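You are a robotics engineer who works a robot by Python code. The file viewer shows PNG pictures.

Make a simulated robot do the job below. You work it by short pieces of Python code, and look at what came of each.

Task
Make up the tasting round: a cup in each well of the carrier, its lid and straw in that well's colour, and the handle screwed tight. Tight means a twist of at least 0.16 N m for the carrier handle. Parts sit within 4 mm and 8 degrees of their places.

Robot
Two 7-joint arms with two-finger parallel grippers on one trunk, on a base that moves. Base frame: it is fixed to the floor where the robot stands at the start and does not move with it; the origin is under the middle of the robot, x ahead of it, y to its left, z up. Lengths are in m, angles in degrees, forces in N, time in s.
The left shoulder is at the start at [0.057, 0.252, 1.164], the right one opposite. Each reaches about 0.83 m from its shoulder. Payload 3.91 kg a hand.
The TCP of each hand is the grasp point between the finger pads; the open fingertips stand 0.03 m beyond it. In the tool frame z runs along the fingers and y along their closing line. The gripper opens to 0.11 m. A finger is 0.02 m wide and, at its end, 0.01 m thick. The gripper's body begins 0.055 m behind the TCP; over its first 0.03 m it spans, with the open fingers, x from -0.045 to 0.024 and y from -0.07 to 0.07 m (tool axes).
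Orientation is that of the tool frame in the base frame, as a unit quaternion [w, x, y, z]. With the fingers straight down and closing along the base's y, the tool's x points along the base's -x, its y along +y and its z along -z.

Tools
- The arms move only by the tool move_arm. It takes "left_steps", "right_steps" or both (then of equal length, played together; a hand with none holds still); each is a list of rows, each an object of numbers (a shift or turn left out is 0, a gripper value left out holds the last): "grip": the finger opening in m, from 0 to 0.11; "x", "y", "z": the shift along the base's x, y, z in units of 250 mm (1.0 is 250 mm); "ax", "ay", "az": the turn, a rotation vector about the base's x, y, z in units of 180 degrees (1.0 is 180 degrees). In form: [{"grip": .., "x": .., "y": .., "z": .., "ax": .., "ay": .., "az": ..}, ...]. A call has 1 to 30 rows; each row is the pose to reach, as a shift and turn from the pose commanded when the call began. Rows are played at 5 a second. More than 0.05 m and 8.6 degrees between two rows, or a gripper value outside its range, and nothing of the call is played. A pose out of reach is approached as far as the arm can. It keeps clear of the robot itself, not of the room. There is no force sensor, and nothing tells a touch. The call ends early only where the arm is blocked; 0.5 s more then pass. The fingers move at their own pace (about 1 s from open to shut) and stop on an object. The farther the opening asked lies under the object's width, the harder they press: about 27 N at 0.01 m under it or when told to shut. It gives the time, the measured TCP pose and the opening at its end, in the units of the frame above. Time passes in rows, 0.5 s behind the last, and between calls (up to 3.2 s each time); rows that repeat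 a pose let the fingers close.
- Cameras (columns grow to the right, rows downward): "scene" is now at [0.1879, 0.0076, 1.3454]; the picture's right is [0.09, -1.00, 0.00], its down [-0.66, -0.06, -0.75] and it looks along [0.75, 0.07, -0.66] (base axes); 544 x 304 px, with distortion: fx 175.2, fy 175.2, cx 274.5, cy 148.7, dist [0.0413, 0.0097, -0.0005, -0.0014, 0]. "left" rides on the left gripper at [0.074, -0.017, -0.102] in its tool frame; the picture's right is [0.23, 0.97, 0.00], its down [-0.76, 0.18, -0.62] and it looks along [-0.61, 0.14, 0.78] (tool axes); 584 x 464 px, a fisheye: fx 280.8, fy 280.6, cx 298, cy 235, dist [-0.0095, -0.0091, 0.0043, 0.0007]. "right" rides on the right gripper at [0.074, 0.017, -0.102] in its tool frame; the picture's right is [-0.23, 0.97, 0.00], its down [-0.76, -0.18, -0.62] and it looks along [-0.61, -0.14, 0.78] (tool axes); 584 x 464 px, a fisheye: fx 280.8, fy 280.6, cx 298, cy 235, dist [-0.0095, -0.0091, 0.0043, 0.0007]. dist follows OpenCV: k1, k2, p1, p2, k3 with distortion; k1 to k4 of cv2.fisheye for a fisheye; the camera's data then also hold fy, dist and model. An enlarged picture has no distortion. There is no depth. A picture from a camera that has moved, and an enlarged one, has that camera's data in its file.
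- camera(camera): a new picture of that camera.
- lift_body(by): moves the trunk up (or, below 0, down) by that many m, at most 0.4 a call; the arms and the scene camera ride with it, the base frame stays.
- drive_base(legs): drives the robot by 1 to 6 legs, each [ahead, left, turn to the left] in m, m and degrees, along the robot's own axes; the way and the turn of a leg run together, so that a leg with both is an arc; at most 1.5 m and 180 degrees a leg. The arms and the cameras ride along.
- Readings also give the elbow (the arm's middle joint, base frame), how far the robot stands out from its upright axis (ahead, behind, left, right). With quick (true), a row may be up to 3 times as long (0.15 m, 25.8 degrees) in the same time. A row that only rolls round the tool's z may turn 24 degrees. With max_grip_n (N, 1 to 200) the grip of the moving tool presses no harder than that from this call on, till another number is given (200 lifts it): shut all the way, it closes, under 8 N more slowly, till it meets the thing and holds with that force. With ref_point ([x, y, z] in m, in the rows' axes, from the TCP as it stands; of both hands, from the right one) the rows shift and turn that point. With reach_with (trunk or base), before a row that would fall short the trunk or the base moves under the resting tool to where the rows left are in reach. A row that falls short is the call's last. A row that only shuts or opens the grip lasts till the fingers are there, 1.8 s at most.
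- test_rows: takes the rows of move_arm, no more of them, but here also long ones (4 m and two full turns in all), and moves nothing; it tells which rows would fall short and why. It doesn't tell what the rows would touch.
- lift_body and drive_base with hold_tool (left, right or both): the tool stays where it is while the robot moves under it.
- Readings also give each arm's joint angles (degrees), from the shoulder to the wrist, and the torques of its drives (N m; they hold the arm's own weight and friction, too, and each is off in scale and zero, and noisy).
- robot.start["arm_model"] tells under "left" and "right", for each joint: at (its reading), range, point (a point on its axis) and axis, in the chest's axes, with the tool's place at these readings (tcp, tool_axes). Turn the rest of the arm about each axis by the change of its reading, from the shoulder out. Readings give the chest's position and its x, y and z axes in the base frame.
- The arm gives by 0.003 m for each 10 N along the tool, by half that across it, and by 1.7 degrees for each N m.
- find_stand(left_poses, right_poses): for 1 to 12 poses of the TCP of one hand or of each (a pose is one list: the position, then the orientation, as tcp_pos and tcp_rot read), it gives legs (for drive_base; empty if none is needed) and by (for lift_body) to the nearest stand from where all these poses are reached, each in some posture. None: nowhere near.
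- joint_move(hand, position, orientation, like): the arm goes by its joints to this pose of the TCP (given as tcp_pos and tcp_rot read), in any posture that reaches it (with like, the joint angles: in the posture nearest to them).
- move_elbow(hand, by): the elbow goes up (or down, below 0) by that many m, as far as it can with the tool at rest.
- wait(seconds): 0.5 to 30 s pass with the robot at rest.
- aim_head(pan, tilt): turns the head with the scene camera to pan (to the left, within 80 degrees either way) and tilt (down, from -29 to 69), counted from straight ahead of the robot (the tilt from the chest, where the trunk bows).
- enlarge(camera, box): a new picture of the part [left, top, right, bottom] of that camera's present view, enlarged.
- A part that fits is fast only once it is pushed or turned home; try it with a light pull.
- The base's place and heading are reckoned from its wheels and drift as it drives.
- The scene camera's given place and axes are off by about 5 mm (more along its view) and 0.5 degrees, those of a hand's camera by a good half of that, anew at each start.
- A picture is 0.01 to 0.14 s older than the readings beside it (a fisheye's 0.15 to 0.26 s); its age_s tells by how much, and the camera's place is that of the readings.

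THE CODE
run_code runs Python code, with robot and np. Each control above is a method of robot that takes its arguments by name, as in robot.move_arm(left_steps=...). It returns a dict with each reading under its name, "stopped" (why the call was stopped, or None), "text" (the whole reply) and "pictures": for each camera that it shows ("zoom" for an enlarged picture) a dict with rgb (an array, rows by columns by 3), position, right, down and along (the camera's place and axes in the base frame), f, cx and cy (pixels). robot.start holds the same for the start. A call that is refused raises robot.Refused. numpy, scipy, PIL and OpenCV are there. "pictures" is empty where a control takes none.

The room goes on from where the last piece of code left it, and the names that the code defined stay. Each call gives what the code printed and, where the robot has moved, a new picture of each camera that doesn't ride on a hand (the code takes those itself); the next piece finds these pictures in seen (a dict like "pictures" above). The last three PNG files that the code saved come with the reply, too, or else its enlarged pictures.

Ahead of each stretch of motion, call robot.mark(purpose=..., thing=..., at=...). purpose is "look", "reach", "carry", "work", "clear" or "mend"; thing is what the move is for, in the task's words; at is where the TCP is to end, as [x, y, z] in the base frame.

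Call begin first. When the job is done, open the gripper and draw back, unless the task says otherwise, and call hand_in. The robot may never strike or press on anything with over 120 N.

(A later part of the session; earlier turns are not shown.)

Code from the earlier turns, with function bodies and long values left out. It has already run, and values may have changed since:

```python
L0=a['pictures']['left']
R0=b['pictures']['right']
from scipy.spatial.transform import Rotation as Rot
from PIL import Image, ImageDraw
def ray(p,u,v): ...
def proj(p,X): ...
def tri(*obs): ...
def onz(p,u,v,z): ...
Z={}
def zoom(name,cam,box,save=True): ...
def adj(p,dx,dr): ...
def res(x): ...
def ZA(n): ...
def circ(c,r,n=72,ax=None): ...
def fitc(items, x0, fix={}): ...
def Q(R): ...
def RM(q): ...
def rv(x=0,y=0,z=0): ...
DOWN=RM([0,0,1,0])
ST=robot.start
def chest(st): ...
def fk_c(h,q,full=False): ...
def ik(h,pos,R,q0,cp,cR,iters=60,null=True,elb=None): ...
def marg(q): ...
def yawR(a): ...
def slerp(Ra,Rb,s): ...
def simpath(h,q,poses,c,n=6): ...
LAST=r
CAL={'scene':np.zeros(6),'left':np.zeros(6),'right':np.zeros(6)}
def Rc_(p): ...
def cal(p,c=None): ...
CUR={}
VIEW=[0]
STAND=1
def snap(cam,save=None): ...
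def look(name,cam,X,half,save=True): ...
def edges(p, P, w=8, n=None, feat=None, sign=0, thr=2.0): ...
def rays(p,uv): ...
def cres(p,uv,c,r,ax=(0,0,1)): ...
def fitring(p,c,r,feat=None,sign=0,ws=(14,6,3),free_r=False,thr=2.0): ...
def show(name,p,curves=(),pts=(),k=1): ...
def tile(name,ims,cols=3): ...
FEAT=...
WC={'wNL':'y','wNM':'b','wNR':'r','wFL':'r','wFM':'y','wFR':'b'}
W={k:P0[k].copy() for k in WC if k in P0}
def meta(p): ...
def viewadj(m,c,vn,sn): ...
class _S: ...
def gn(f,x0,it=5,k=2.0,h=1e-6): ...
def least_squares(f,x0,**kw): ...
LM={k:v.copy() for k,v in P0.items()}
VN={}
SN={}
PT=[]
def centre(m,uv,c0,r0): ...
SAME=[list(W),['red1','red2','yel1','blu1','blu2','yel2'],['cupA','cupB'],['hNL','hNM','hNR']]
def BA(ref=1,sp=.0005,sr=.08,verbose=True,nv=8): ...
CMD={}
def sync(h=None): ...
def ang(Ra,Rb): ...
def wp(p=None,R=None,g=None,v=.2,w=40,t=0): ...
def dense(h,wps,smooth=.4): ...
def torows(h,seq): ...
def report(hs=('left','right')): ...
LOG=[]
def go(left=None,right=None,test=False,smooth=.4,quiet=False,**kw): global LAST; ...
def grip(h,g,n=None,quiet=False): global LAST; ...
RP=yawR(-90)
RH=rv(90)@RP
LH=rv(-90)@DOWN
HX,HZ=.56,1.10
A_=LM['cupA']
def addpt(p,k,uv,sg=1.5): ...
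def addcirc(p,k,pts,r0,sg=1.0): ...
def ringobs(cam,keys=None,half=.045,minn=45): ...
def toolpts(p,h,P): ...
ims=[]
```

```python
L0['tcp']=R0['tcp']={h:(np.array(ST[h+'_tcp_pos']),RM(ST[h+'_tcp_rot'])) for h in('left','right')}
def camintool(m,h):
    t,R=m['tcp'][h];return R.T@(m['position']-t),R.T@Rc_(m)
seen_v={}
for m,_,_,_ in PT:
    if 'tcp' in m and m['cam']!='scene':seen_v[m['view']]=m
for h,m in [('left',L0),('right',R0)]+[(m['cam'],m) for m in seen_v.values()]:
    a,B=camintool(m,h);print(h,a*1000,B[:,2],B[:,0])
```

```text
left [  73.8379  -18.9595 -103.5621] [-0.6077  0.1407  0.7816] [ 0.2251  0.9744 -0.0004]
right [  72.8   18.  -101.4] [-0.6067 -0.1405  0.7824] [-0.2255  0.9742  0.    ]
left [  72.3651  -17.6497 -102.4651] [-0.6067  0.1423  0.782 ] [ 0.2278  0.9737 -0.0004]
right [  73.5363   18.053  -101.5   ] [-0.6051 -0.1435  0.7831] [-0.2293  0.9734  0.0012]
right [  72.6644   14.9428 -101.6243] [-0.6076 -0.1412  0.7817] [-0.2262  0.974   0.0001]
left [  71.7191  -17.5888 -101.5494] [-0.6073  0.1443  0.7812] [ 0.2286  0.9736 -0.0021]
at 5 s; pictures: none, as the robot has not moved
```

```python
def orth(M):
    U,_,Vt=np.linalg.svd(M);return U@Vt
MOUNT={}
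for h,s in(('left',1),('right',-1)):
    al=np.array([-.6068,s*.1423,.782]);ri=np.array([s*.227,.9739,0]);MOUNT[h]=(np.array([.0728,-s*.0175,-.102]),orth(np.stack([ri,np.cross(al,ri),al],1)))
def setpose(m,t,R):
    a,B=MOUNT[m['cam']];m['position']=t+R@a;m['right'],m['down'],m['along']=(R@B).T;m['tool']=(t,R)
def fuse(m,cmd=None):
    h=m['cam'];t,R=m['tcp'][h];a,B=MOUNT[h];Rcam=Rc_(m)@B.T;tc=m['position']-Rcam@a
    R=orth(R+Rcam);t=.7*t+.3*tc
    if cmd is not None and np.linalg.norm(t-cmd)<.002:t=.55*t+.45*cmd
    setpose(m,t,R)
for i,(m,k,uv,sg) in enumerate(PT):
    m=dict(m)
    if m['cam']!='scene':
        if m['stand']==0:m['tcp']=L0['tcp']
        fuse(m,CMD[m['cam']][0] if m['view'] in(4,5) else None)
    PT[i]=(m,k,uv,sg)
def snap(cam,save=None):
    r=robot.camera(camera=cam);p=r['pictures'][cam];p['cam']=cam;VIEW[0]+=1;p['view']=VIEW[0];p['stand']=STAND;CUR[cam]=p
    p['tcp']={h:(np.array(LAST[h+'_tcp_pos']),RM(LAST[h+'_tcp_rot'])) for h in('left','right')}
    if cam!='scene':fuse(p,CMD[cam][0])
    if save:Image.fromarray(p['rgb']).save(save+'.png')
    return p
def look(name,cam,X,half,save=False):
    p=CUR[cam];X=np.array(X,float);pts=np.array([X+half*d for d in(p['right'],-p['right'],p['down'],-p['down'])])
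    uv=proj(cal(p),pts);c=proj(cal(p),X)[0];w=np.abs(uv-c).max();H,W_=p['rgb'].shape[:2]
    wx=w*(544/307 if cam=='scene' else 1)
    box=[max(0,c[0]-wx),max(0,c[1]-w),min(W_,c[0]+wx),min(H,c[1]+w)]
    q=zoom(name,cam,box,save);assert np.allclose(q['along'],p['along'],atol=.01)
    for k in('cam','view','stand','tcp','tool','position','right','down','along'):
        if k in p:q[k]=p[k]
    return q
def intool(p):
    q=dict(p);setpose(q,np.zeros(3),np.eye(3));return q
FP=[(intool(meta(Z[n])),sx,sy,w,np.array(uv,float)) for n,sx,sy,w,uv in(
 ('fleft-1',1,-1,.075,(320,177)),('fleft1',1,1,.075,(868-584,168)),('fleft1',-1,1,.075,(793-584,327)),
 ('fright-1',1,-1,.07,(256,751-584)),('fright-1',-1,-1,.07,(331,916-584)),('fright1',1,1,.07,(813-584,765-584)))]
FG=np.array([.01,.0007,.03])
def BA(ref=1,sp=.0005,sr=.08,verbose=True,nv=6,lm=True):
    lk=[k for k in LM if sum(o[1]==k for o in PT)>=2];use=[o for o in PT if o[1] in lk]
    views=list(dict.fromkeys(str(o[0]['view']) for o in use));stands=sorted({o[0]['stand'] for o in use}-{ref});cams=list(CAL)
    x0=np.r_[np.concatenate([CAL[c] for c in cams]),FG,np.concatenate([VN.get(v,np.zeros(6)) for v in views]),np.zeros(3*len(stands)),np.concatenate([LM[k] for k in lk])]
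    G={v:[o for o in use if str(o[0]['view'])==v] for v in views}
    GD={v:(G[v][0][0],np.array([lk.index(o[1]) for o in G[v]]),np.array([[(o[2][0]-o[0]['cx'])/o[0]['f'],(o[2][1]-o[0]['cy'])/o[0]['f']] for o in G[v]]),np.array([o[3]/o[0]['f'] for o in G[v]])) for v in views}
    def un(x):
        i=21;C={c:x[6*j:6*j+6] for j,c in enumerate(cams)}
        V={v:x[i+6*j:i+6*j+6] for j,v in enumerate(views)};i+=6*len(views)
        S={s:x[i+3*j:i+3*j+3] for j,s in enumerate(stands)};S[ref]=np.zeros(3);i+=3*len(stands)
        return C,V,S,x[i:].reshape(-1,3)
    cache={}
    def f(x):
        C,V,S,X=un(x);r=[];fg=x[18:21]
        for v in views:
            m,idx,xy,sg=GD[v];key=(v,C[m['cam']].tobytes(),V[v].tobytes(),S[m['stand']].tobytes())
            if key not in cache:q=viewadj(m,C[m['cam']],V[v],S[m['stand']]);cache[key]=(q['position'],Rc_(q))
            o,R=cache[key];c=(X[idx]-o)@R;r.append(((c[:,:2]/c[:,2:]-xy)/sg[:,None]).ravel())
        key=x[:21].tobytes()
        if key not in cache:cache[key]=np.concatenate([(proj(cal(m,C[m['cam']]),[sx*fg[0],sy*(w/2+fg[1]),fg[2]])[0]-uv)/3. for m,sx,sy,w,uv in FP])
        r+=[cache[key],(fg-[.01,.0007,.03])/[.0007,.001,.001]]
        for c in cams:r+=[C[c][:3]/(.005 if c=='scene' else .0025),C[c][3:]/np.radians(.4 if c=='scene' else .25)]
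        for v in views:r+=[V[v][:3]/(sp*(1.6 if GD[v][0]['cam']=='scene' else 1)),V[v][3:]/np.radians(sr)]
        for s in stands:r.append(S[s]/[.005,.005,.01])
        for g in SAME:
            z=np.array([X[lk.index(k),2] for k in g if k in lk])
            if len(z)>1:r.append((z-z.mean())/.0002)
        return np.concatenate(r)
    s=gn(f,x0);C,V,S,X=un(s.x);sd=un(np.sqrt(np.diag(np.linalg.inv(s.jac.T@s.jac))));FG[:]=s.x[18:21]
    CAL.update({c:C[c].copy() for c in cams});VN.update(V);SN.update(S);LM.update({k:X[j].copy() for j,k in enumerate(lk)});W.update({k:LM[k].copy() for k in W})
    if verbose:
        print('cost',round(s.cost,1),'n',len(s.fun),'max',np.abs(s.fun).max().round(1),'stands',S,'FG',FG*1000)
        for c in cams:print(c,(C[c][:3]*1000).round(1),np.degrees(C[c][3:]).round(2),'sd',(sd[0][c][:3]*1000).round(1))
        for v in views[-nv:]:print(' view',v,GD[v][0]['cam'],(V[v][:3]*1000).round(1),np.degrees(V[v][3:]).round(2))
        for j,k in enumerate(lk):
            if lm is True or k in lm:print(k,X[j],(sd[3][j]*1000).round(1))
BA(nv=9)
```

```text
cost 24.7 n 245 max 1.6 stands {0: array([ 0.0019,  0.0003, -0.0019]), 1: array([0., 0., 0.])} FG [ 9.6602  0.9024 29.465 ]
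scene [-3.5  1.8  8. ] [-0.09 -0.13  0.34] sd [1.  1.1 0.9]
left [-0.2 -2.8 -2.6] [ 0.17 -0.27  0.08] sd [0.3 0.5 0.7]
right [ 1.  -2.2  1.8] [-0.   -0.16 -0.04] sd [0.3 0.5 0.8]
 view 0L left [ 0.4  0.1 -0.5] [0.02 0.   0.08]
 view 0S scene [-0.4  0.1 -0.1] [0.02 0.01 0.01]
 view 0R right [-0.2 -0.2  0. ] [-0.02  0.01 -0.04]
 view 1 scene [ 0.4  0.  -0.2] [-0.01  0.   -0.  ]
 view 2 left [-0.4 -0.3  0.2] [-0.07  0.06 -0.05]
 view 3 right [-0.3  0.1  0.1] [ 0.04  0.02 -0.05]
 view 5 right [-0.1 -0.1 -0.1] [-0.01  0.05  0.07]
 view 4 left [0.6 0.3 0.3] [-0.   -0.08  0.1 ]
 view 6 scene [ 0.1 -0.1  0.1] [ 0.01 -0.01 -0.01]
wNL [0.5757 0.1507 0.8997] [0.6 0.6 0.8]
wNM [0.5782 0.069  0.8997] [0.5 0.5 0.8]
wFL [0.6713 0.1536 0.8997] [0.7 0.7 0.8]
wFM [0.6738 0.0719 0.8996] [0.6 0.6 0.8]
wFR [ 0.6763 -0.0099  0.8997] [0.6 0.5 0.8]
stud [0.6267 0.0703 0.9114] [2.5 0.7 3.1]
red1 [0.5209 0.2741 0.8806] [0.8 1.  1. ]
red2 [0.532  0.3598 0.8806] [0.9 1.3 1. ]
yel1 [0.6634 0.2801 0.8806] [1.  1.1 1. ]
blu1 [ 0.5499 -0.2848  0.8806] [0.6 0.7 1. ]
cupA [ 0.5575 -0.1594  0.9443] [0.5 0.5 0.8]
cupB [ 0.6643 -0.272   0.9443] [0.9 0.8 0.9]
hNL [ 0.766  -0.1403  0.888 ] [1.4 0.6 1.4]
hNM [ 0.7676 -0.1949  0.8879] [1.4 0.7 1.4]
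hNR [ 0.7693 -0.2496  0.8879] [1.4 0.9 1.4]
wNR [ 0.5807 -0.0127  0.8995] [0.5 0.5 0.8]
at 5 s; pictures: none, as the robot has not moved
```

```python
A_=LM['cupA'].copy()
go(right=[wp([A_[0],A_[1],.985],v=.1),wp([A_[0],A_[1],.950],g=.058,v=.08)])
grip('right',0,12)
snap('right','v_right');snap('left');
p=look('a','left',[A_[0],A_[1],.93],.06,True)
```

```text
6 rows
t 7.1 stopped None
right [ 0.5574 -0.158   0.9498] err mm [-0.1  1.4 -0.2] deg [ 0.    0.16 -0.32] w 0.058 
   q [125.7, 41.1, -107.1, 124.0, -88.0, 77.4, -8.5] tq [10.42, -0.38, 9.41, 0.33, 0.02, -0.03, 0.02] el [0.4828, -0.4504, 1.2072]
t 8.6 stopped None
right [ 0.5573 -0.158   0.9497] err mm [-0.2  1.4 -0.3] deg [ 0.    0.16 -0.32] w 0.0417 
   q [125.7, 41.1, -107.1, 124.0, -88.0, 77.4, -8.5] tq [10.66, 0.08, 9.3, 0.28, 0.0, 0.0, -0.02] el [0.4828, -0.4504, 1.2072]
at 9 s; pictures: scene, v_right.png, a.png
```

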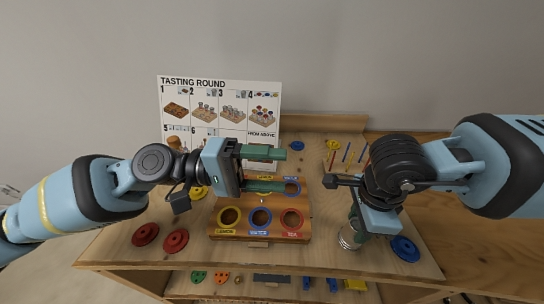

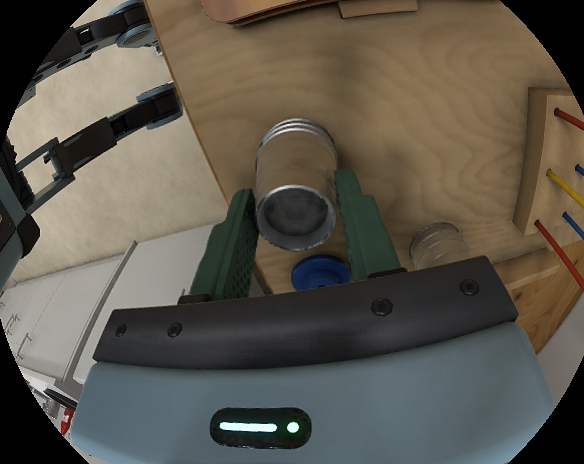

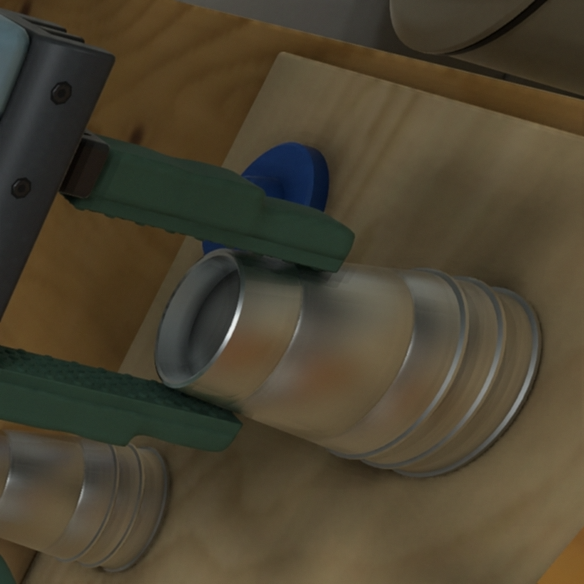

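```python
robot.mark(purpose='carry',thing='cup',at=[HX,-.10,HZ])
go(right=[wp([A_[0],A_[1],.975],v=.05),wp([A_[0],A_[1],1.02],v=.1)])
snap('right','v_right');snap('left');
p=look('a','left',[A_[0],A_[1],.95],.1,True)
```

```text
7 rows
t 10.4 stopped None
right [ 0.5569 -0.158   1.0202] err mm [-0.6  1.4  0.2] deg [ 0.    0.16 -0.32] w 0.0417 
   q [132.1, 41.7, -101.8, 123.4, -78.3, 83.2, -10.3] tq [10.82, 0.11, 9.29, -0.44, -0.01, 0.09, -0.05] el [0.4719, -0.4543, 1.2438]
at 10 s; pictures: scene, v_right.png, a.png
```

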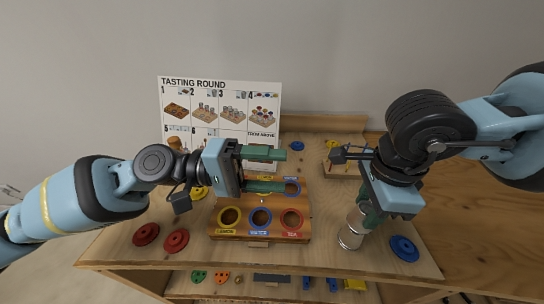

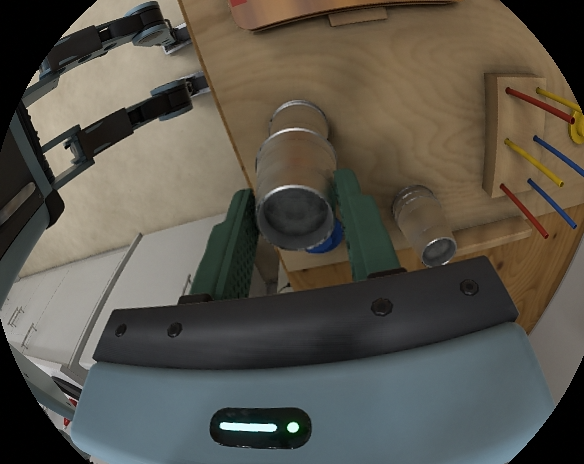

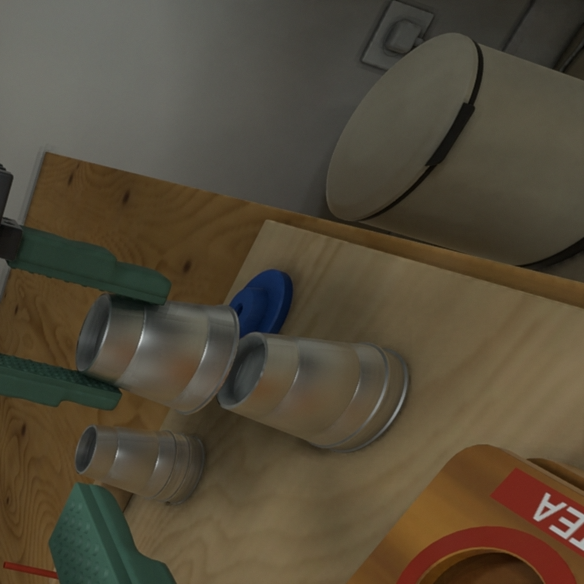

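```python
go(right=[wp([HX,-.10,HZ],RH)])
for c_ in('scene','left','right'):snap(c_,'v_'+c_ if c_!='scene' else None)
tR,RR=CUR['right']['tool']
mouth=tR+RR@[0,0,.065];foot=tR+RR@[0,0,.0057]
ims=[]
for c_ in('left','right','scene'):
    p=look('h_'+c_,c_,tR+RR@[0,0,.04],.06);ims.append(show(None,p,[c[None] for c in circ(mouth,.027,12,RR[:,2])]+[c[None] for c in circ(foot,.019,12,RR[:,2])]))
tile('t',ims)
```

```text
14 rows
t 13.6 stopped None
right [ 0.5603 -0.1005  1.0995] err mm [ 0.3 -0.5 -0.5] deg [ 0.11  0.   -0.34] w 0.0417 
   q [82.5, 62.5, -65.6, 124.4, -20.9, 31.9, -81.7] tq [8.56, 4.38, 9.69, 2.15, 0.72, -0.1, 0.0] el [0.375, -0.5318, 1.0822]
at 14 s; pictures: scene, v_left.png, v_right.png, t.png
```

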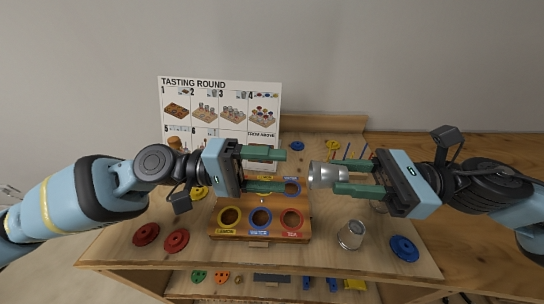

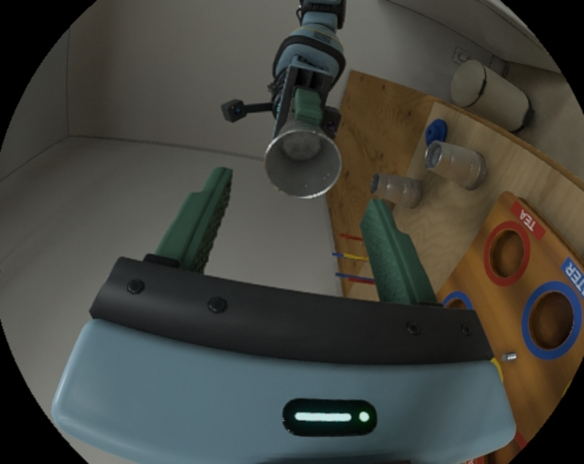

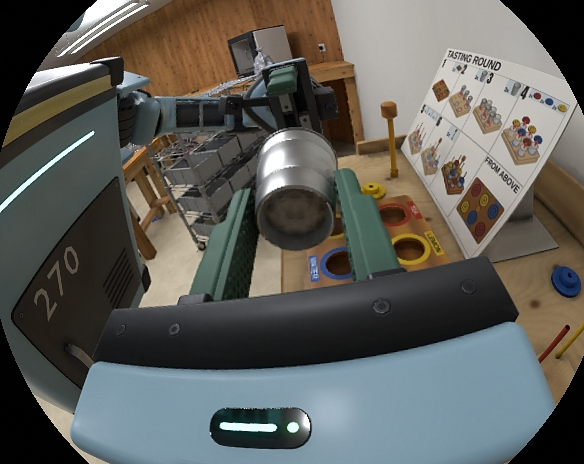

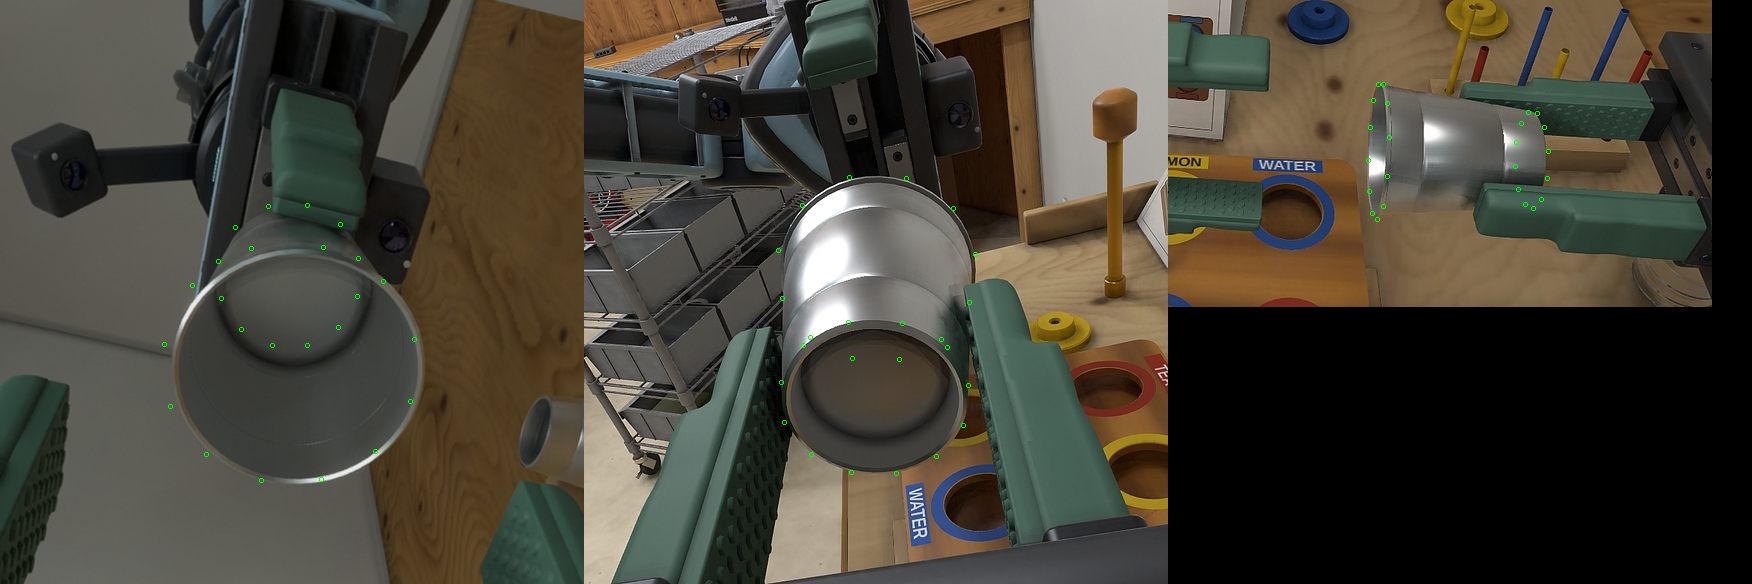

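```python
def cres2(p,uv,c,r,ax):
    # pixel distance to the projected circle
    C=proj(p,circ(c,r,180,ax));a=C[:-1];b=C[1:]-a;d=uv[:,None]-a[None]
    t=np.clip((d*b).sum(2)/(b*b).sum(1),0,1);e=d-t[...,None]*b;n=np.linalg.norm(e,axis=2);i=n.argmin(1);j=np.arange(len(uv))
    return n[j,i]*np.sign(b[i,0]*e[j,i,1]-b[i,1]*e[j,i,0])
def fit3(items,c,r,ax,free_r=True,free_ax=False,sig=.004,sax=5):
    c=np.array(c,float);ax=np.array(ax,float);its=[(cal(p),np.array(uv,float)) for p,uv in items]
    def un(x):return x[:3],(x[3] if free_r else r),(Rot.from_rotvec(x[4:7]).apply(ax) if free_ax else ax)
    def f(x):
        cc,rr,aa=un(x);return np.concatenate([cres2(p,uv,cc,rr,aa) for p,uv in its]+[(x[:3]-c)/sig,[(x[3]-r)/.002],x[4:7]/np.radians(sax)])
    s=gn(f,np.r_[c,r,0,0,0],8,k=1.0);n=sum(len(u) for _,u in its);return (*un(s.x),float(np.sqrt(np.median(s.fun[:n]**2))))
pl=[(173,370),(424,362),(300,251),(302,484),(210,287),(388,280),(212,452),(388,447)]
pr=[(875-584,176),(803-584,210),(950-584,208),(975-584,265),(783-584,255)]
ps=[(1382-1168,85),(1375-1168,218),(1368-1168,160),(1390-1168,150)]
c,r,a,e=fit3([(Z['h_left'],pl),(Z['h_right'],pr),(Z['h_scene'],ps)],mouth,.027,RR[:,2]);print(c,r,e,mouth)
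print(fit3([(Z['h_left'],pl)],mouth,r,RR[:,2],free_r=False))
print('foot',fit3([(Z['h_right'],[(786-584,398),(967-584,395),(875-584,321),(876-584,471),(812-584,343),(941-584,342),(812-584,450),(941-584,448)])],foot,.019,RR[:,2],free_r=False),foot)
```

```text
[ 0.5607 -0.0357  1.098 ] 0.026746566516188786 1.2022110163211202 [ 0.5605 -0.0356  1.0998]
(array([ 0.5615, -0.0371,  1.0975]), np.float64(0.026746566516188786), array([0.0053, 1.    , 0.0014]), 0.9544793192961858)
foot (array([ 0.5599, -0.0902,  1.0969]), 0.019, array([0.0053, 1.    , 0.0014]), 0.7227948547142234) [ 0.5602 -0.0949  1.0997]
at 14 s; pictures: none, as the robot has not moved
```

```python
robot.mark(purpose='reach',thing='cup',at=[.5607,-.0262,1.098])
go(left=[wp([.5607,-.0262,1.098],g=.068,v=.1)])
grip('left',0,12)
for c_ in('scene','left','right'):snap(c_)
ims=[]
for c_ in('left','right','scene'):
    p=look('h_'+c_,c_,tR+RR@[0,0,.05],.06);ims.append(show(None,p))
tile('t',ims)
```

```text
6 rows
t 15.3 stopped None
left [ 0.5607 -0.0262  1.0976] err mm [ 0.   0.  -0.4] deg [-0.16  0.   -0.16] w 0.0681 
   q [82.7, 40.5, -66.5, 122.4, 120.0, -20.3, 42.8] tq [16.15, 2.19, 6.9, 2.55, 0.39, 0.59, 0.19] el [0.4549, 0.4468, 1.0325]
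t 16.8 stopped None
left [ 0.5609 -0.0261  1.0979] err mm [ 0.2  0.1 -0.1] deg [-0.16  0.   -0.16] w 0.0519 
   q [82.6, 40.5, -66.5, 122.5, 120.0, -20.3, 42.8] tq [15.37, 1.98, 6.77, 2.53, 0.32, 0.52, 0.21] el [0.4549, 0.4468, 1.0325]
at 17 s; pictures: scene, t.png
```

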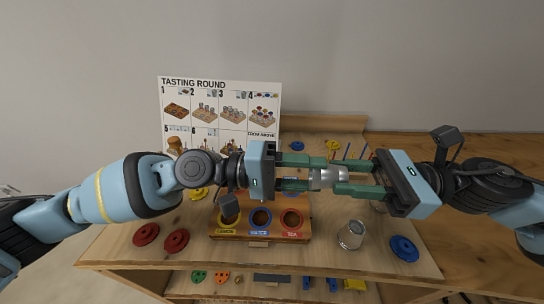

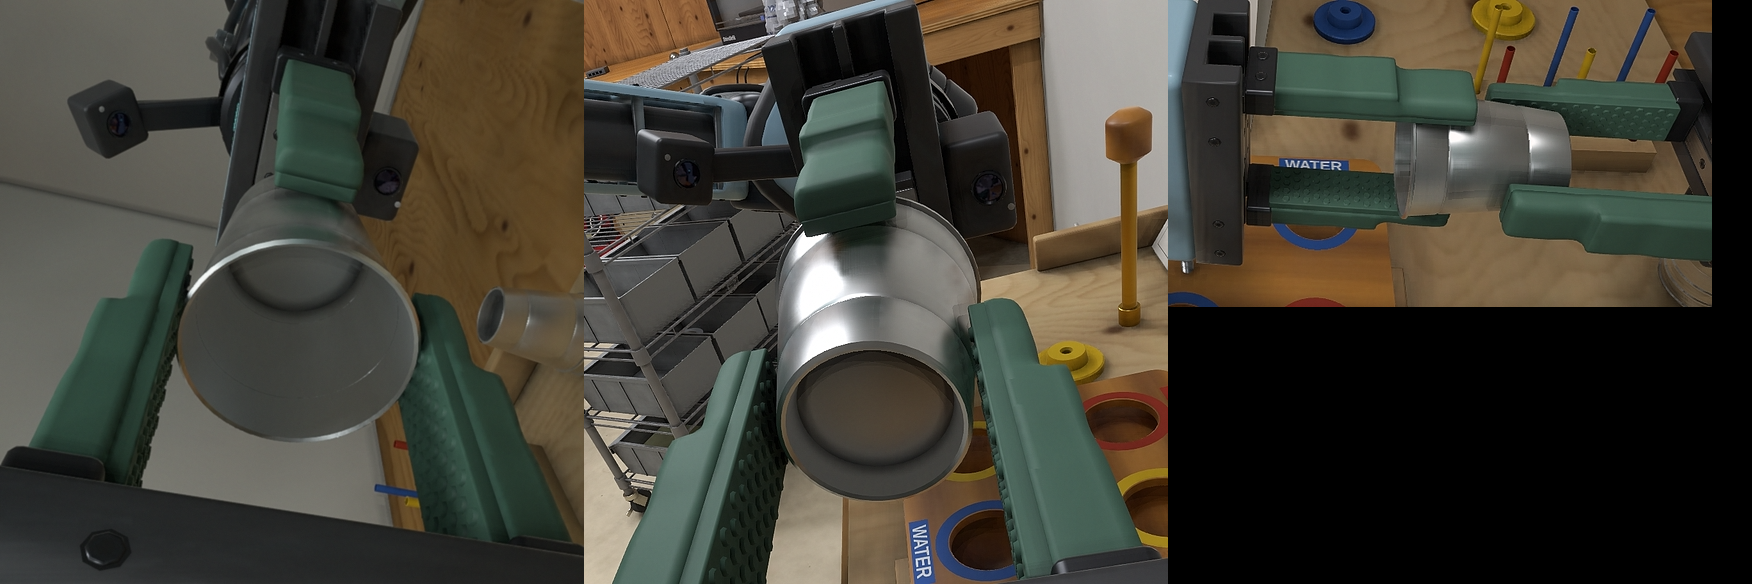

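```python
def to_well(k,nxt=None):
    w=W[k];robot.mark(purpose='carry',thing='cup',at=[float(w[0]),float(w[1]),.945])
    grip('right',.07,quiet=True)
    L=[wp(CMD['left'][0]+[0,.025,0],v=.12),wp([w[0],w[1],1.04],DOWN),wp([w[0],w[1],.987],v=.12)]
    R_=[wp(CMD['right'][0]+[0,-.025,0],v=.12)]+([wp([nxt[0],nxt[1],nxt[2]+.09],RP),wp([nxt[0],nxt[1],nxt[2]+.055],v=.1)] if nxt is not None else [])
    go(left=L,right=R_)
    for c_ in('scene','left','right'):snap(c_)
to_well('wFL',A_-[0,0,.0107])
def cupview(k,nxt=None):
    tL,RL=CUR['left']['tool'];ims=[]
    for c_ in('left','scene','right'):
        p=look('w_'+c_,c_,tL+RL@[0,0,.055],.065)
        ims.append(show(None,p,[c[None] for c in circ(tL+RL@[0,0,.0095],.0268,12,RL[:,2])]+[c[None] for c in circ(tL+RL@[0,0,.0685],.019,12,RL[:,2])]+[c[None] for c in circ(W[k],.0311,12)])) if c_!='right' else None
    if nxt is not None:
        p=look('n_right','right',nxt,.04);ims.append(show(None,p,[c[None] for c in circ(nxt,.0191,12)]))
    tile('t',ims)
def cupview(k,nxt=None):
    tL,RL=CUR['left']['tool'];ims=[]
    for c_ in('left','scene'):
        p=look('w_'+c_,c_,tL+RL@[0,0,.055],.065)
        ims.append(show(None,p,[c[None] for c in circ(tL+RL@[0,0,.0095],.0268,12,RL[:,2])]+[c[None] for c in circ(tL+RL@[0,0,.0685],.019,12,RL[:,2])]+[c[None] for c in circ(W[k],.0311,12)]))
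    if nxt is not None:
        p=look('n_right','right',nxt,.04);ims.append(show(None,p,[c[None] for c in circ(nxt,.0191,12)]))
    tile('t',ims)
cupview('wFL',A_-[0,0,.0107])
Image.fromarray(CUR['left']['rgb']).save('v_left.png')
```

```text
17 rows
t 21.4 stopped None
left [0.6715 0.1533 0.9872] err mm [ 0.2 -0.3  0.2] deg [-0.11 -0.11 -0.11] w 0.0516 
   q [119.6, 34.6, -96.3, 98.2, 94.3, -86.2, 63.3] tq [19.71, 0.72, 7.76, -0.33, 0.08, 0.01, 0.18] el [0.5067, 0.4177, 1.1937]
right [ 0.5575 -0.1588  0.988 ] err mm [ 0.   0.6 -0.6] deg [-0.24 -0.24 -0.16] w 0.07 
   q [124.5, 42.1, -100.0, 123.9, -85.1, 83.5, -9.2] tq [10.82, 0.24, 9.7, 0.13, 0.04, -0.08, -0.04] el [0.4775, -0.4546, 1.2118]
at 21 s; pictures: scene, t.png, v_left.png
```

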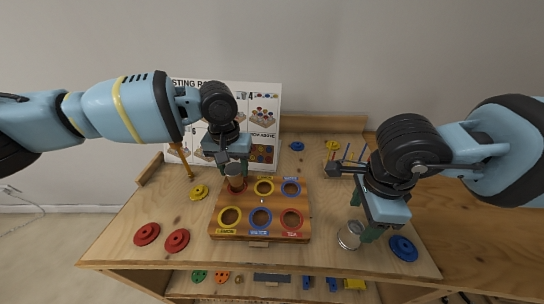

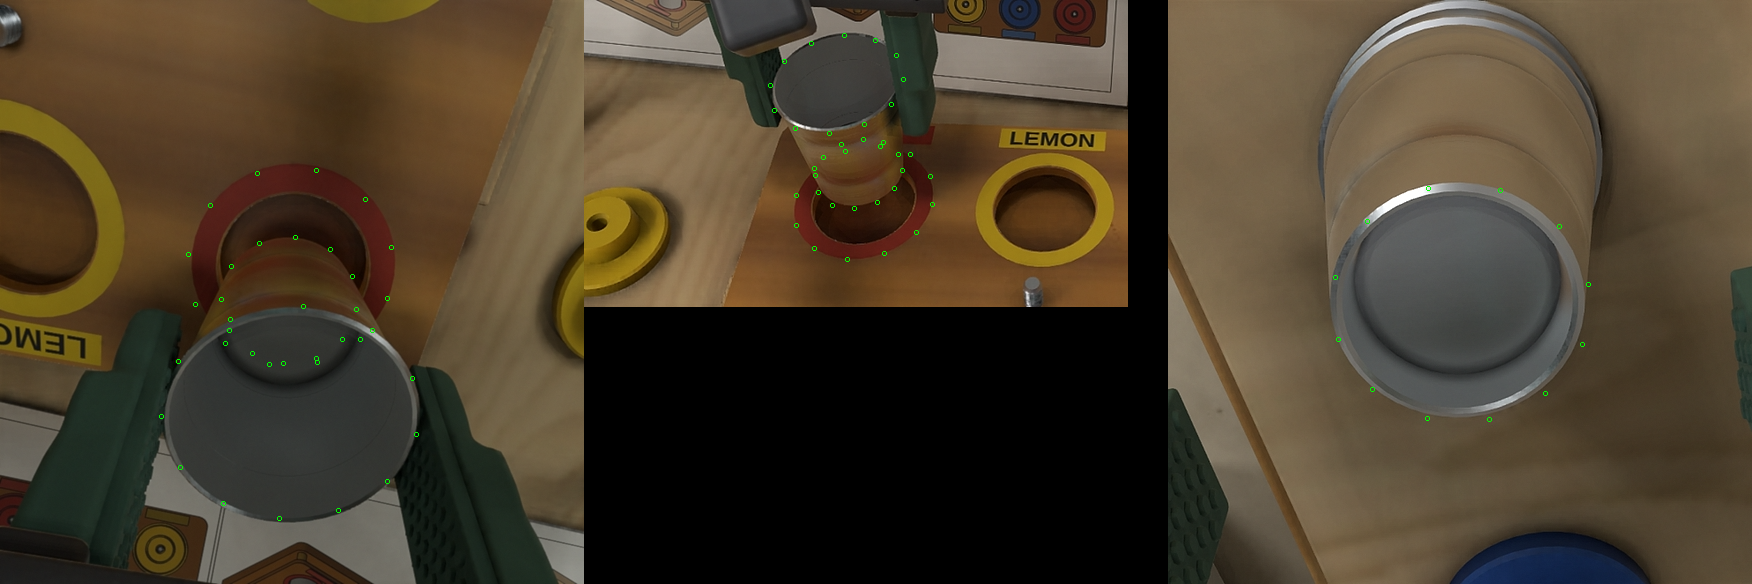

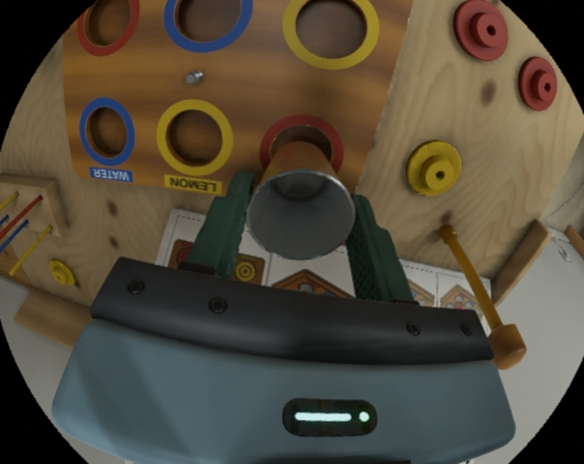

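```python
ims=ringobs('left',['wFM','wFR','wNL','wFL'])
a=[]
for k in('yel1','red1','red2','stud'):
    p=look(k+'_l','left',LM[k],.025);a.append(show(None,p,[LM[k][None]]))
tile('t',a,2)
p=look('cornerR','scene',[.53,-.05,.885],.03,True)
p=look('cornerL','scene',[.52,.185,.885],.03,True)
```

```text
left wFM [-1.8  0.9] 30.81 63 0.04
left wFR [-1.8  1.7] 30.72 48 0.04
left wNL [-1.6  0.4] 31.1 43 0.21
left wFL [-1.1  0.4] 31.1 44 0.2
at 21 s; pictures: t.png, cornerR.png, cornerL.png
```

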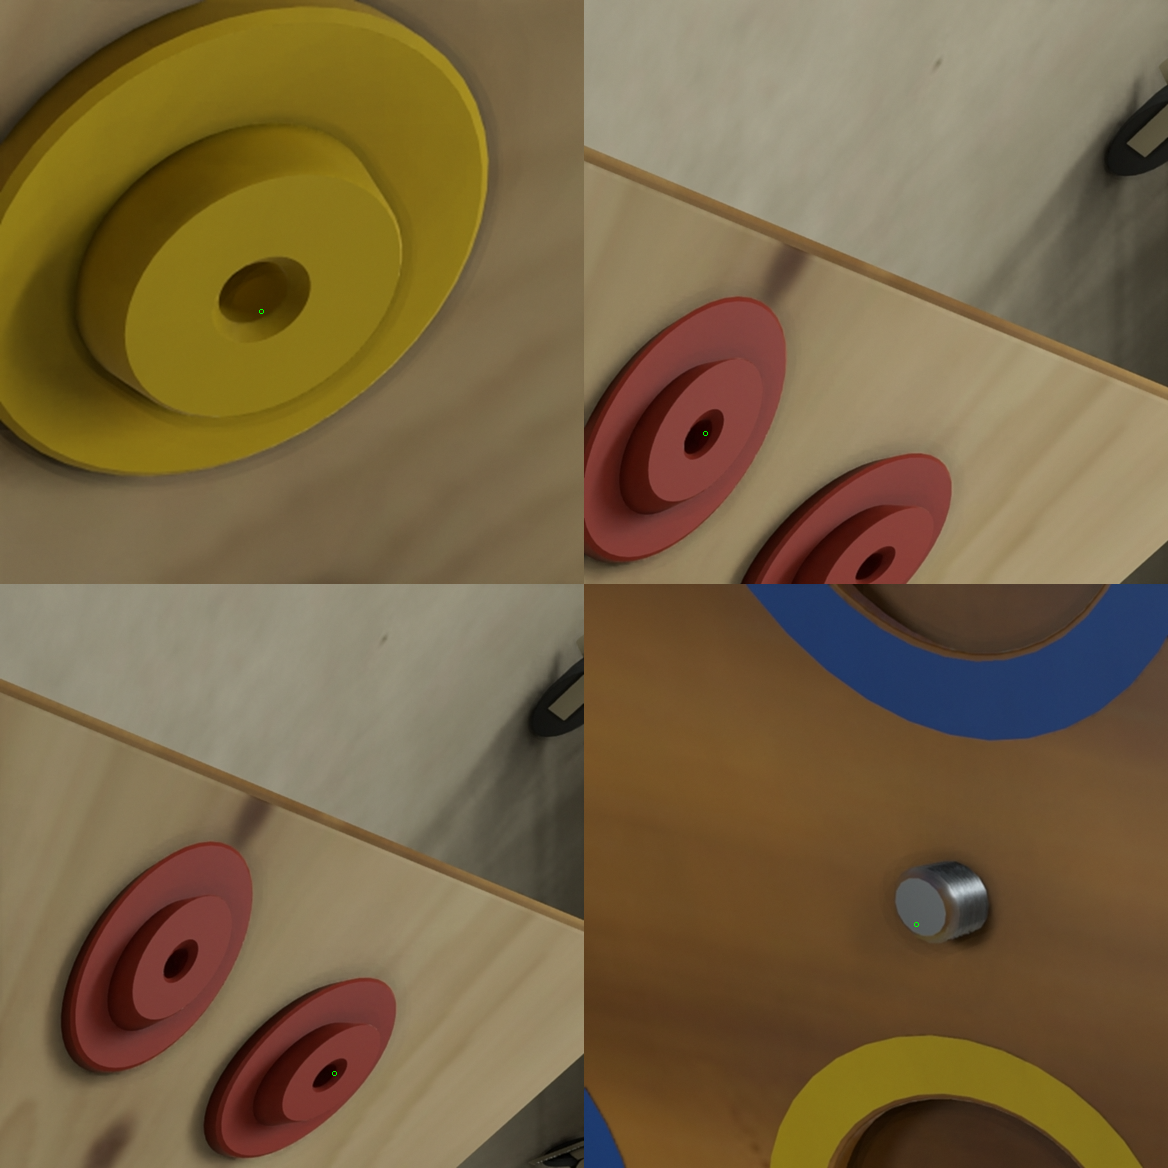

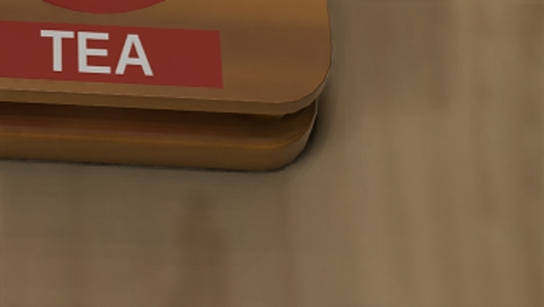

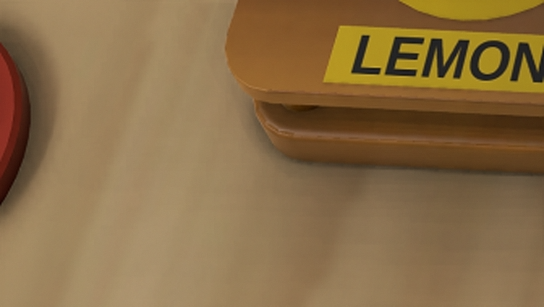

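```python
addpt(Z['yel1_l'],'yel1',(261,299),2);addpt(Z['red1_l'],'red1',(704-584,433),1.5);addpt(Z['red2_l'],'red2',(329,1075-584),1.5);addpt(Z['stud_l'],'stud',(920-584,907-584),2)
BA(nv=3)
def heights(p,u,vs,z0):
    q=cal(p);X=onz(q,u,vs[0],z0);out=[]
    for v in vs:
        o,d=ray(q,u,v);t=(X[0]-o[0])/d[0];out.append((o+t*d)[2])
    return X,np.array(out)
print(heights(Z['cornerR'],200,[99,111,143,168],W['wNM'][2]))
print(heights(Z['cornerL'],400,[97,108,141,166],W['wNM'][2]))
Z['Sc']['cam']='scene';print(heights(Z['Sc'],330,[236.5,241,251,262],W['wNM'][2]))
Image.fromarray(Z['Sc']['rgb'][200:290,280:450]).resize((1020,540),Image.BICUBIC).save('a.png')
```

```text
cost 30.3 n 263 max 1.8 stands {0: array([ 0.0012,  0.0005, -0.0024]), 1: array([0., 0., 0.])} FG [ 9.6534  0.9064 29.1969]
scene [-3.4  1.9  7.6] [-0.12 -0.18  0.32] sd [1.  1.  0.8]
left [-0.4 -2.5 -2.9] [ 0.19 -0.19  0.04] sd [0.3 0.5 0.5]
right [ 1.  -2.1  1.7] [ 0.02 -0.15 -0.08] sd [0.3 0.5 0.7]
 view 4 left [0.4 0.2 0.2] [ 0.   -0.06  0.13]
 view 6 scene [-0.  -0.1  0.1] [ 0.01 -0.   -0.01]
 view 18 left [0.5 0.  0.9] [ 0.   -0.05  0.03]
wNL [0.5753 0.1512 0.8989] [0.5 0.4 0.7]
wNM [0.5778 0.0692 0.8989] [0.5 0.4 0.7]
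wFL [0.6712 0.1541 0.8988] [0.6 0.4 0.7]
wFM [0.6737 0.0722 0.8988] [0.5 0.4 0.7]
wFR [ 0.6762 -0.0097  0.8988] [0.5 0.4 0.7]
stud [0.6256 0.0706 0.9118] [0.6 0.5 1. ]
red1 [0.5204 0.275  0.8795] [0.6 0.7 0.8]
red2 [0.5319 0.361  0.8794] [0.7 0.8 0.8]
yel1 [0.6633 0.2811 0.8795] [0.7 0.7 0.8]
blu1 [ 0.5497 -0.2854  0.8795] [0.6 0.7 0.8]
cupA [ 0.5573 -0.1595  0.9436] [0.5 0.5 0.7]
cupB [ 0.6644 -0.2722  0.9436] [0.8 0.7 0.8]
hNL [ 0.7667 -0.1403  0.8867] [1.3 0.5 1.3]
hNM [ 0.7682 -0.1951  0.8867] [1.3 0.7 1.3]
hNR [ 0.7699 -0.25    0.8867] [1.3 0.9 1.3]
wNR [ 0.5804 -0.0126  0.8987] [0.5 0.3 0.7]
(array([ 0.5338, -0.0344,  0.8989]), array([0.8989, 0.8932, 0.8775, 0.8647]))
(array([0.5279, 0.1582, 0.8989]), array([0.8989, 0.8936, 0.8771, 0.864 ]))
(array([0.5299, 0.0158, 0.8989]), array([0.8989, 0.8938, 0.8822, 0.869 ]))
at 21 s; pictures: a.png
```

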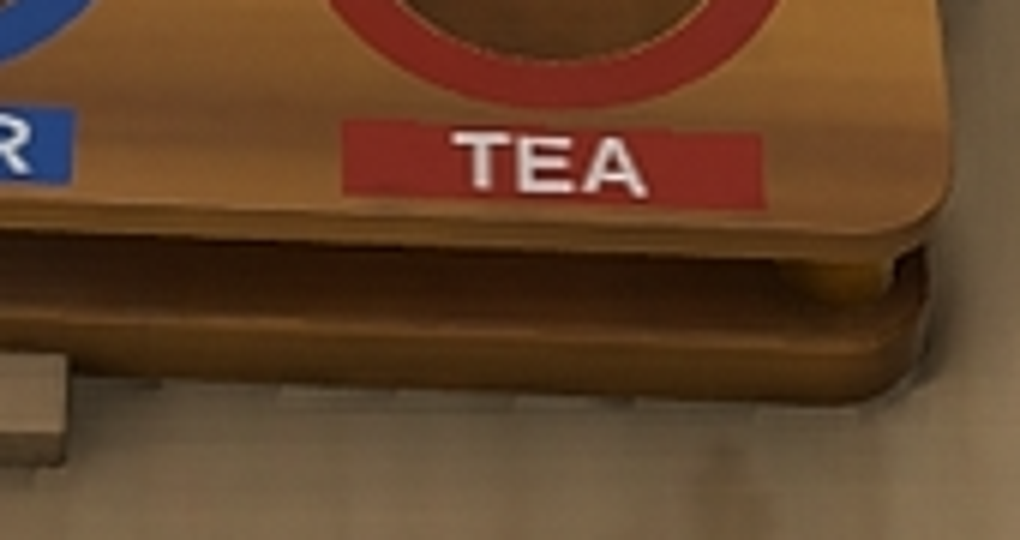

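```python
def set_and_pick(k,nxt=None,d=(0,0),z=.945):
    global LAST
    w=W[k][:2]+d
    go(left=[wp([w[0],w[1],.97],v=.08),wp([w[0],w[1],z],v=.04)],right=None if nxt is None else [wp([nxt[0],nxt[1],nxt[2]+.0057],g=.058,v=.07)])
def release_close(nxt=True):
    global LAST
    a=dict(left_steps=[{'grip':.066}])
    if nxt:a['right_steps']=[{'grip':0}]
    LAST=robot.move_arm(**a,max_grip_n=12);CMD['left'][2]=.066
    if nxt:CMD['right'][2]=0
    print('widths',LAST['left_width'],LAST['right_width'],LAST['stopped'])
A_=LM['cupA'].copy()
set_and_pick('wFL',A_-[0,0,.0107],(-.0007,0))
for c_ in('scene','left','right'):snap(c_)
cupview('wFL',A_-[0,0,.0107])
```

```text
7 rows
t 23.2 stopped None
left [0.6708 0.1537 0.9458] err mm [ 0.3 -0.4  0.8] deg [-0.23 -0.11 -0.11] w 0.0516 
   q [117.5, 34.7, -99.1, 98.8, 91.6, -82.2, 64.0] tq [19.31, 0.12, 7.31, -0.19, 0.05, -0.02, 0.2] el [0.5096, 0.4166, 1.176]
right [ 0.5555 -0.1598  0.939 ] err mm [-1.8 -0.3  0.4] deg [-0.16 -0.16 -0.24] w 0.0586 
   q [121.2, 41.7, -104.5, 124.1, -91.4, 79.0, -8.0] tq [10.5, 0.45, 9.36, 0.73, 0.03, 0.02, -0.02] el [0.4819, -0.453, 1.1868]
at 23 s; pictures: scene, t.png
```

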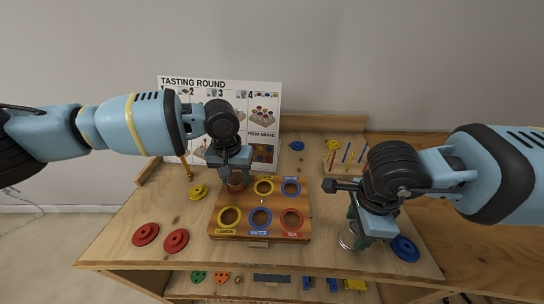

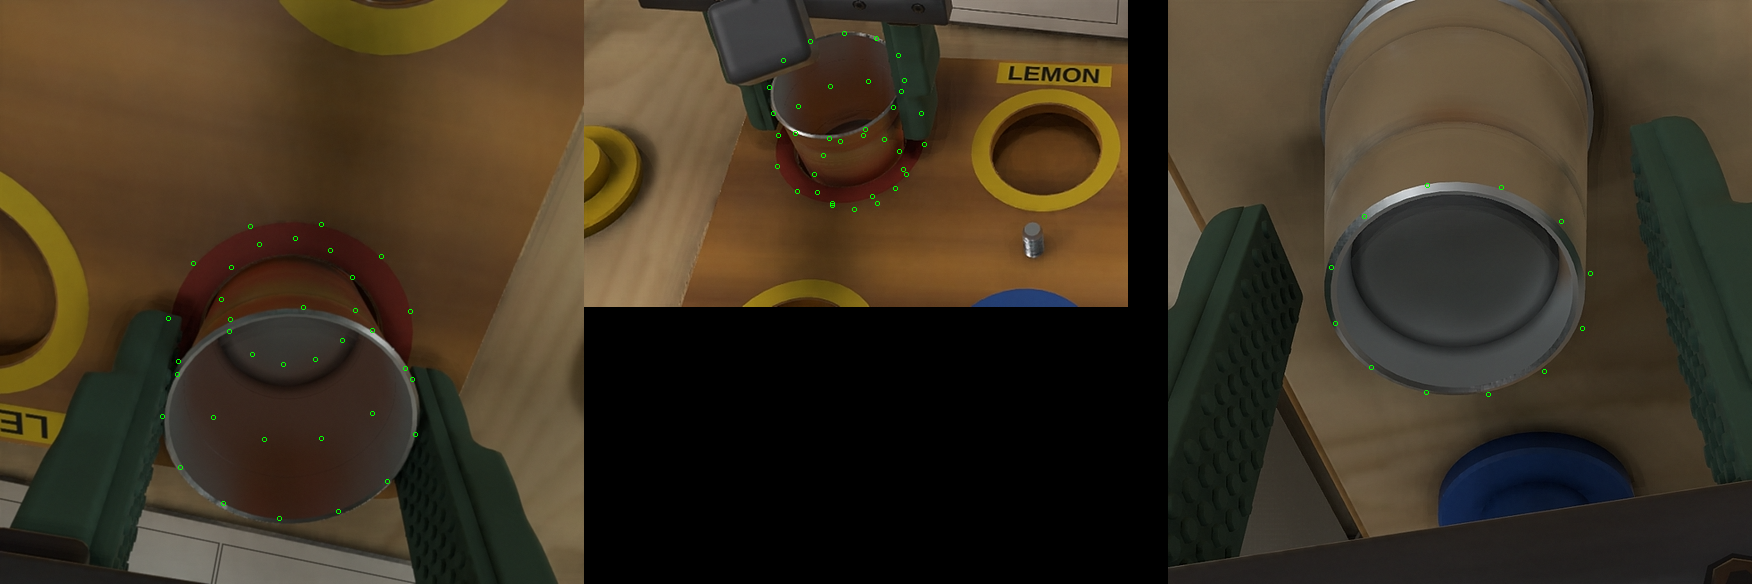

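```python
robot.mark(purpose='clear',thing='cup',at=[float(v) for v in CMD['left'][0]])
before=Z['w_left'];bs=Z['w_scene']
release_close()
for c_ in('scene','left','right'):snap(c_)
cupview('wFL',A_-[0,0,.0107])
```

```text
widths 0.0659 0.0418 None
at 25 s; pictures: scene, t.png
```

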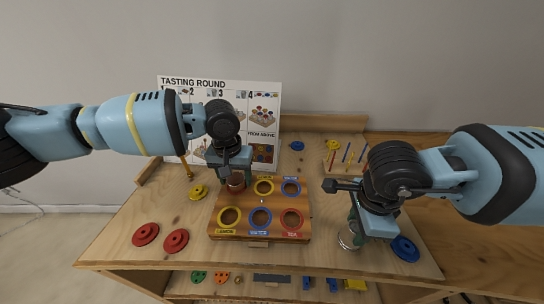

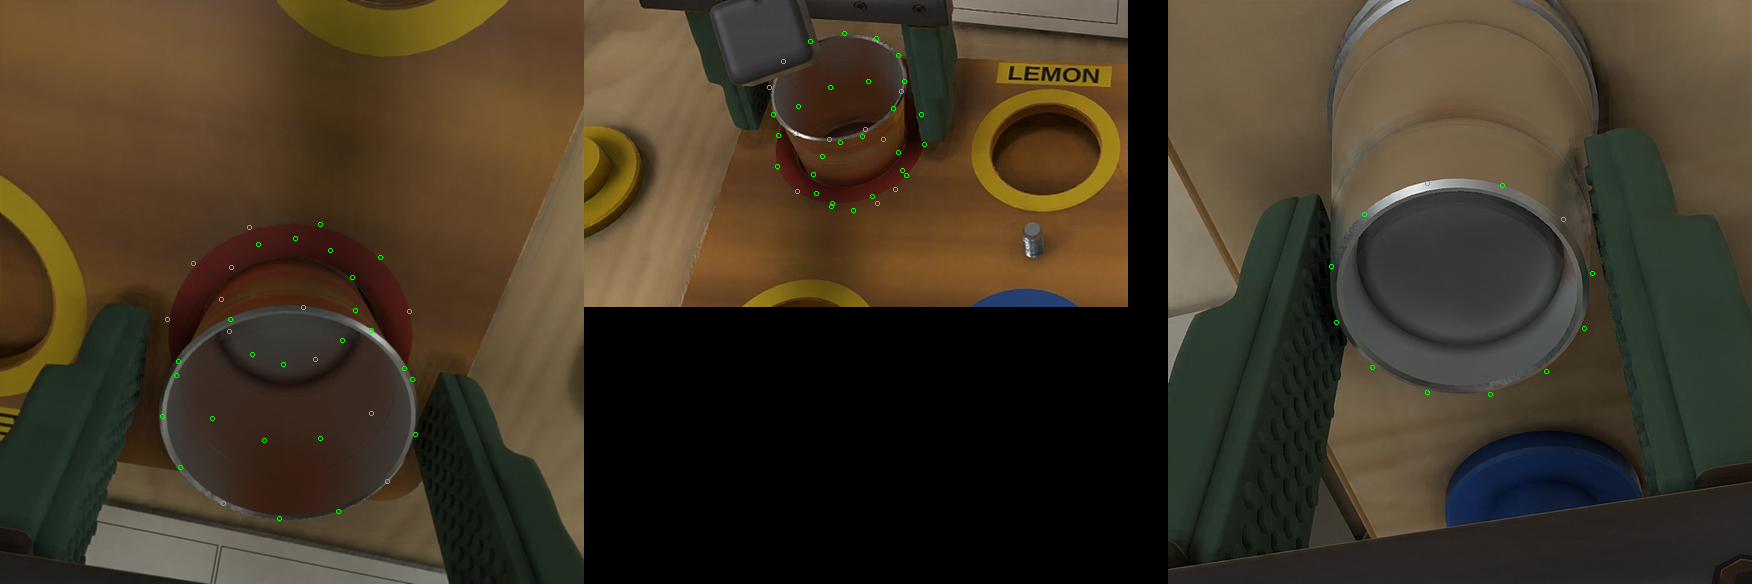

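```python
def lift_both():
    robot.mark(purpose='carry',thing='cup',at=[HX,-.10,HZ])
    l=CMD['left'][0];r=CMD['right'][0]
    go(left=[wp([l[0],l[1],.975],v=.08),wp([l[0]-.01,l[1]-.005,1.02],g=.075,v=.1)],right=[wp(r+[0,0,.025],v=.06),wp(r+[0,0,.07],v=.1)],quiet=True)
    for c_ in('scene','right'):snap(c_)
    tR,RR=CUR['right']['tool']
    tile('t',[show(None,look('a','scene',tR-[0,0,.07],.09)),show(None,CUR['right'])])
lift_both()
```

```text
at 26 s; pictures: scene, t.png
```

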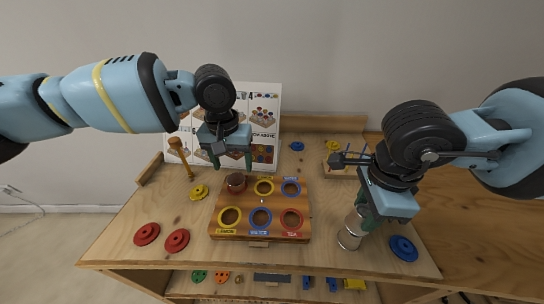

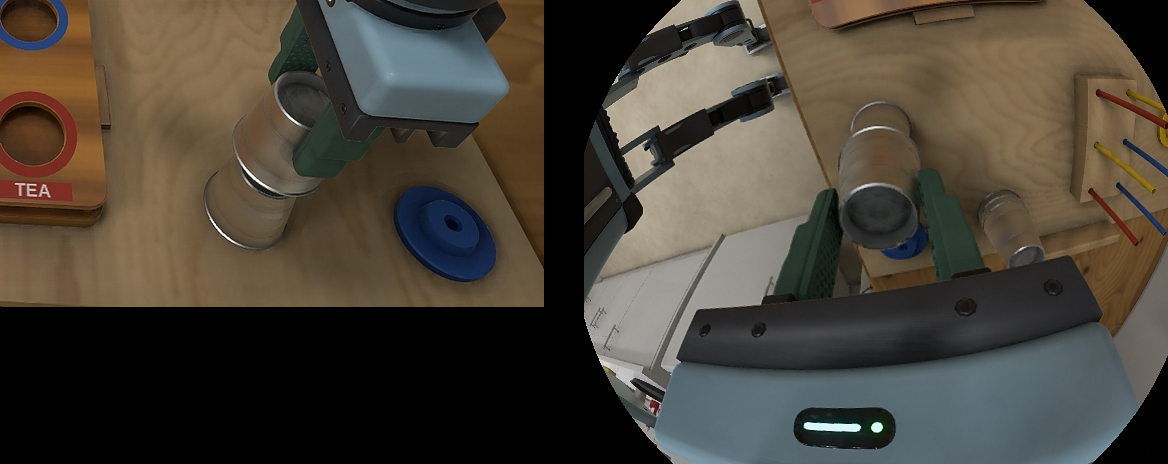

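```python
def meet():
    go(right=[wp([HX,-.10,HZ],RH)],left=[wp([.5607,.025,1.099],LH),wp([.5607,-.0262,1.099],g=.068,v=.09)])
    for c_ in('scene','left','right'):snap(c_)
    tL,RL=CUR['left']['tool'];ims=[]
    for c_ in('left','scene','right'):
        p=look('h_'+c_,c_,tL+RL@[0,0,.03],.06);ims.append(show(None,p,[c[None] for c in circ(tL+RL@[0,0,.0095],.0268,12,RL[:,2])]))
    tile('t',ims)
meet()
```

```text
17 rows
t 30.2 stopped None
left [ 0.5603 -0.0253  1.0986] err mm [-0.4  0.9 -0.4] deg [ 0.08 -0.08 -0.08] w 0.0686 
   q [84.8, 41.3, -68.8, 122.6, 123.0, -18.9, 40.5] tq [15.18, 2.21, 6.66, 2.71, 0.32, 0.59, 0.24] el [0.4598, 0.449, 1.044]
right [ 0.5597 -0.0989  1.0991] err mm [-0.3  1.1 -0.9] deg [-0.06  0.29  0.06] w 0.0422 
   q [79.6, 61.7, -62.0, 124.5, -24.5, 32.8, -78.1] tq [8.86, 5.53, 9.5, 2.36, 0.72, -0.18, 0.0] el [0.3724, -0.5335, 1.0746]
at 30 s; pictures: scene, t.png
```

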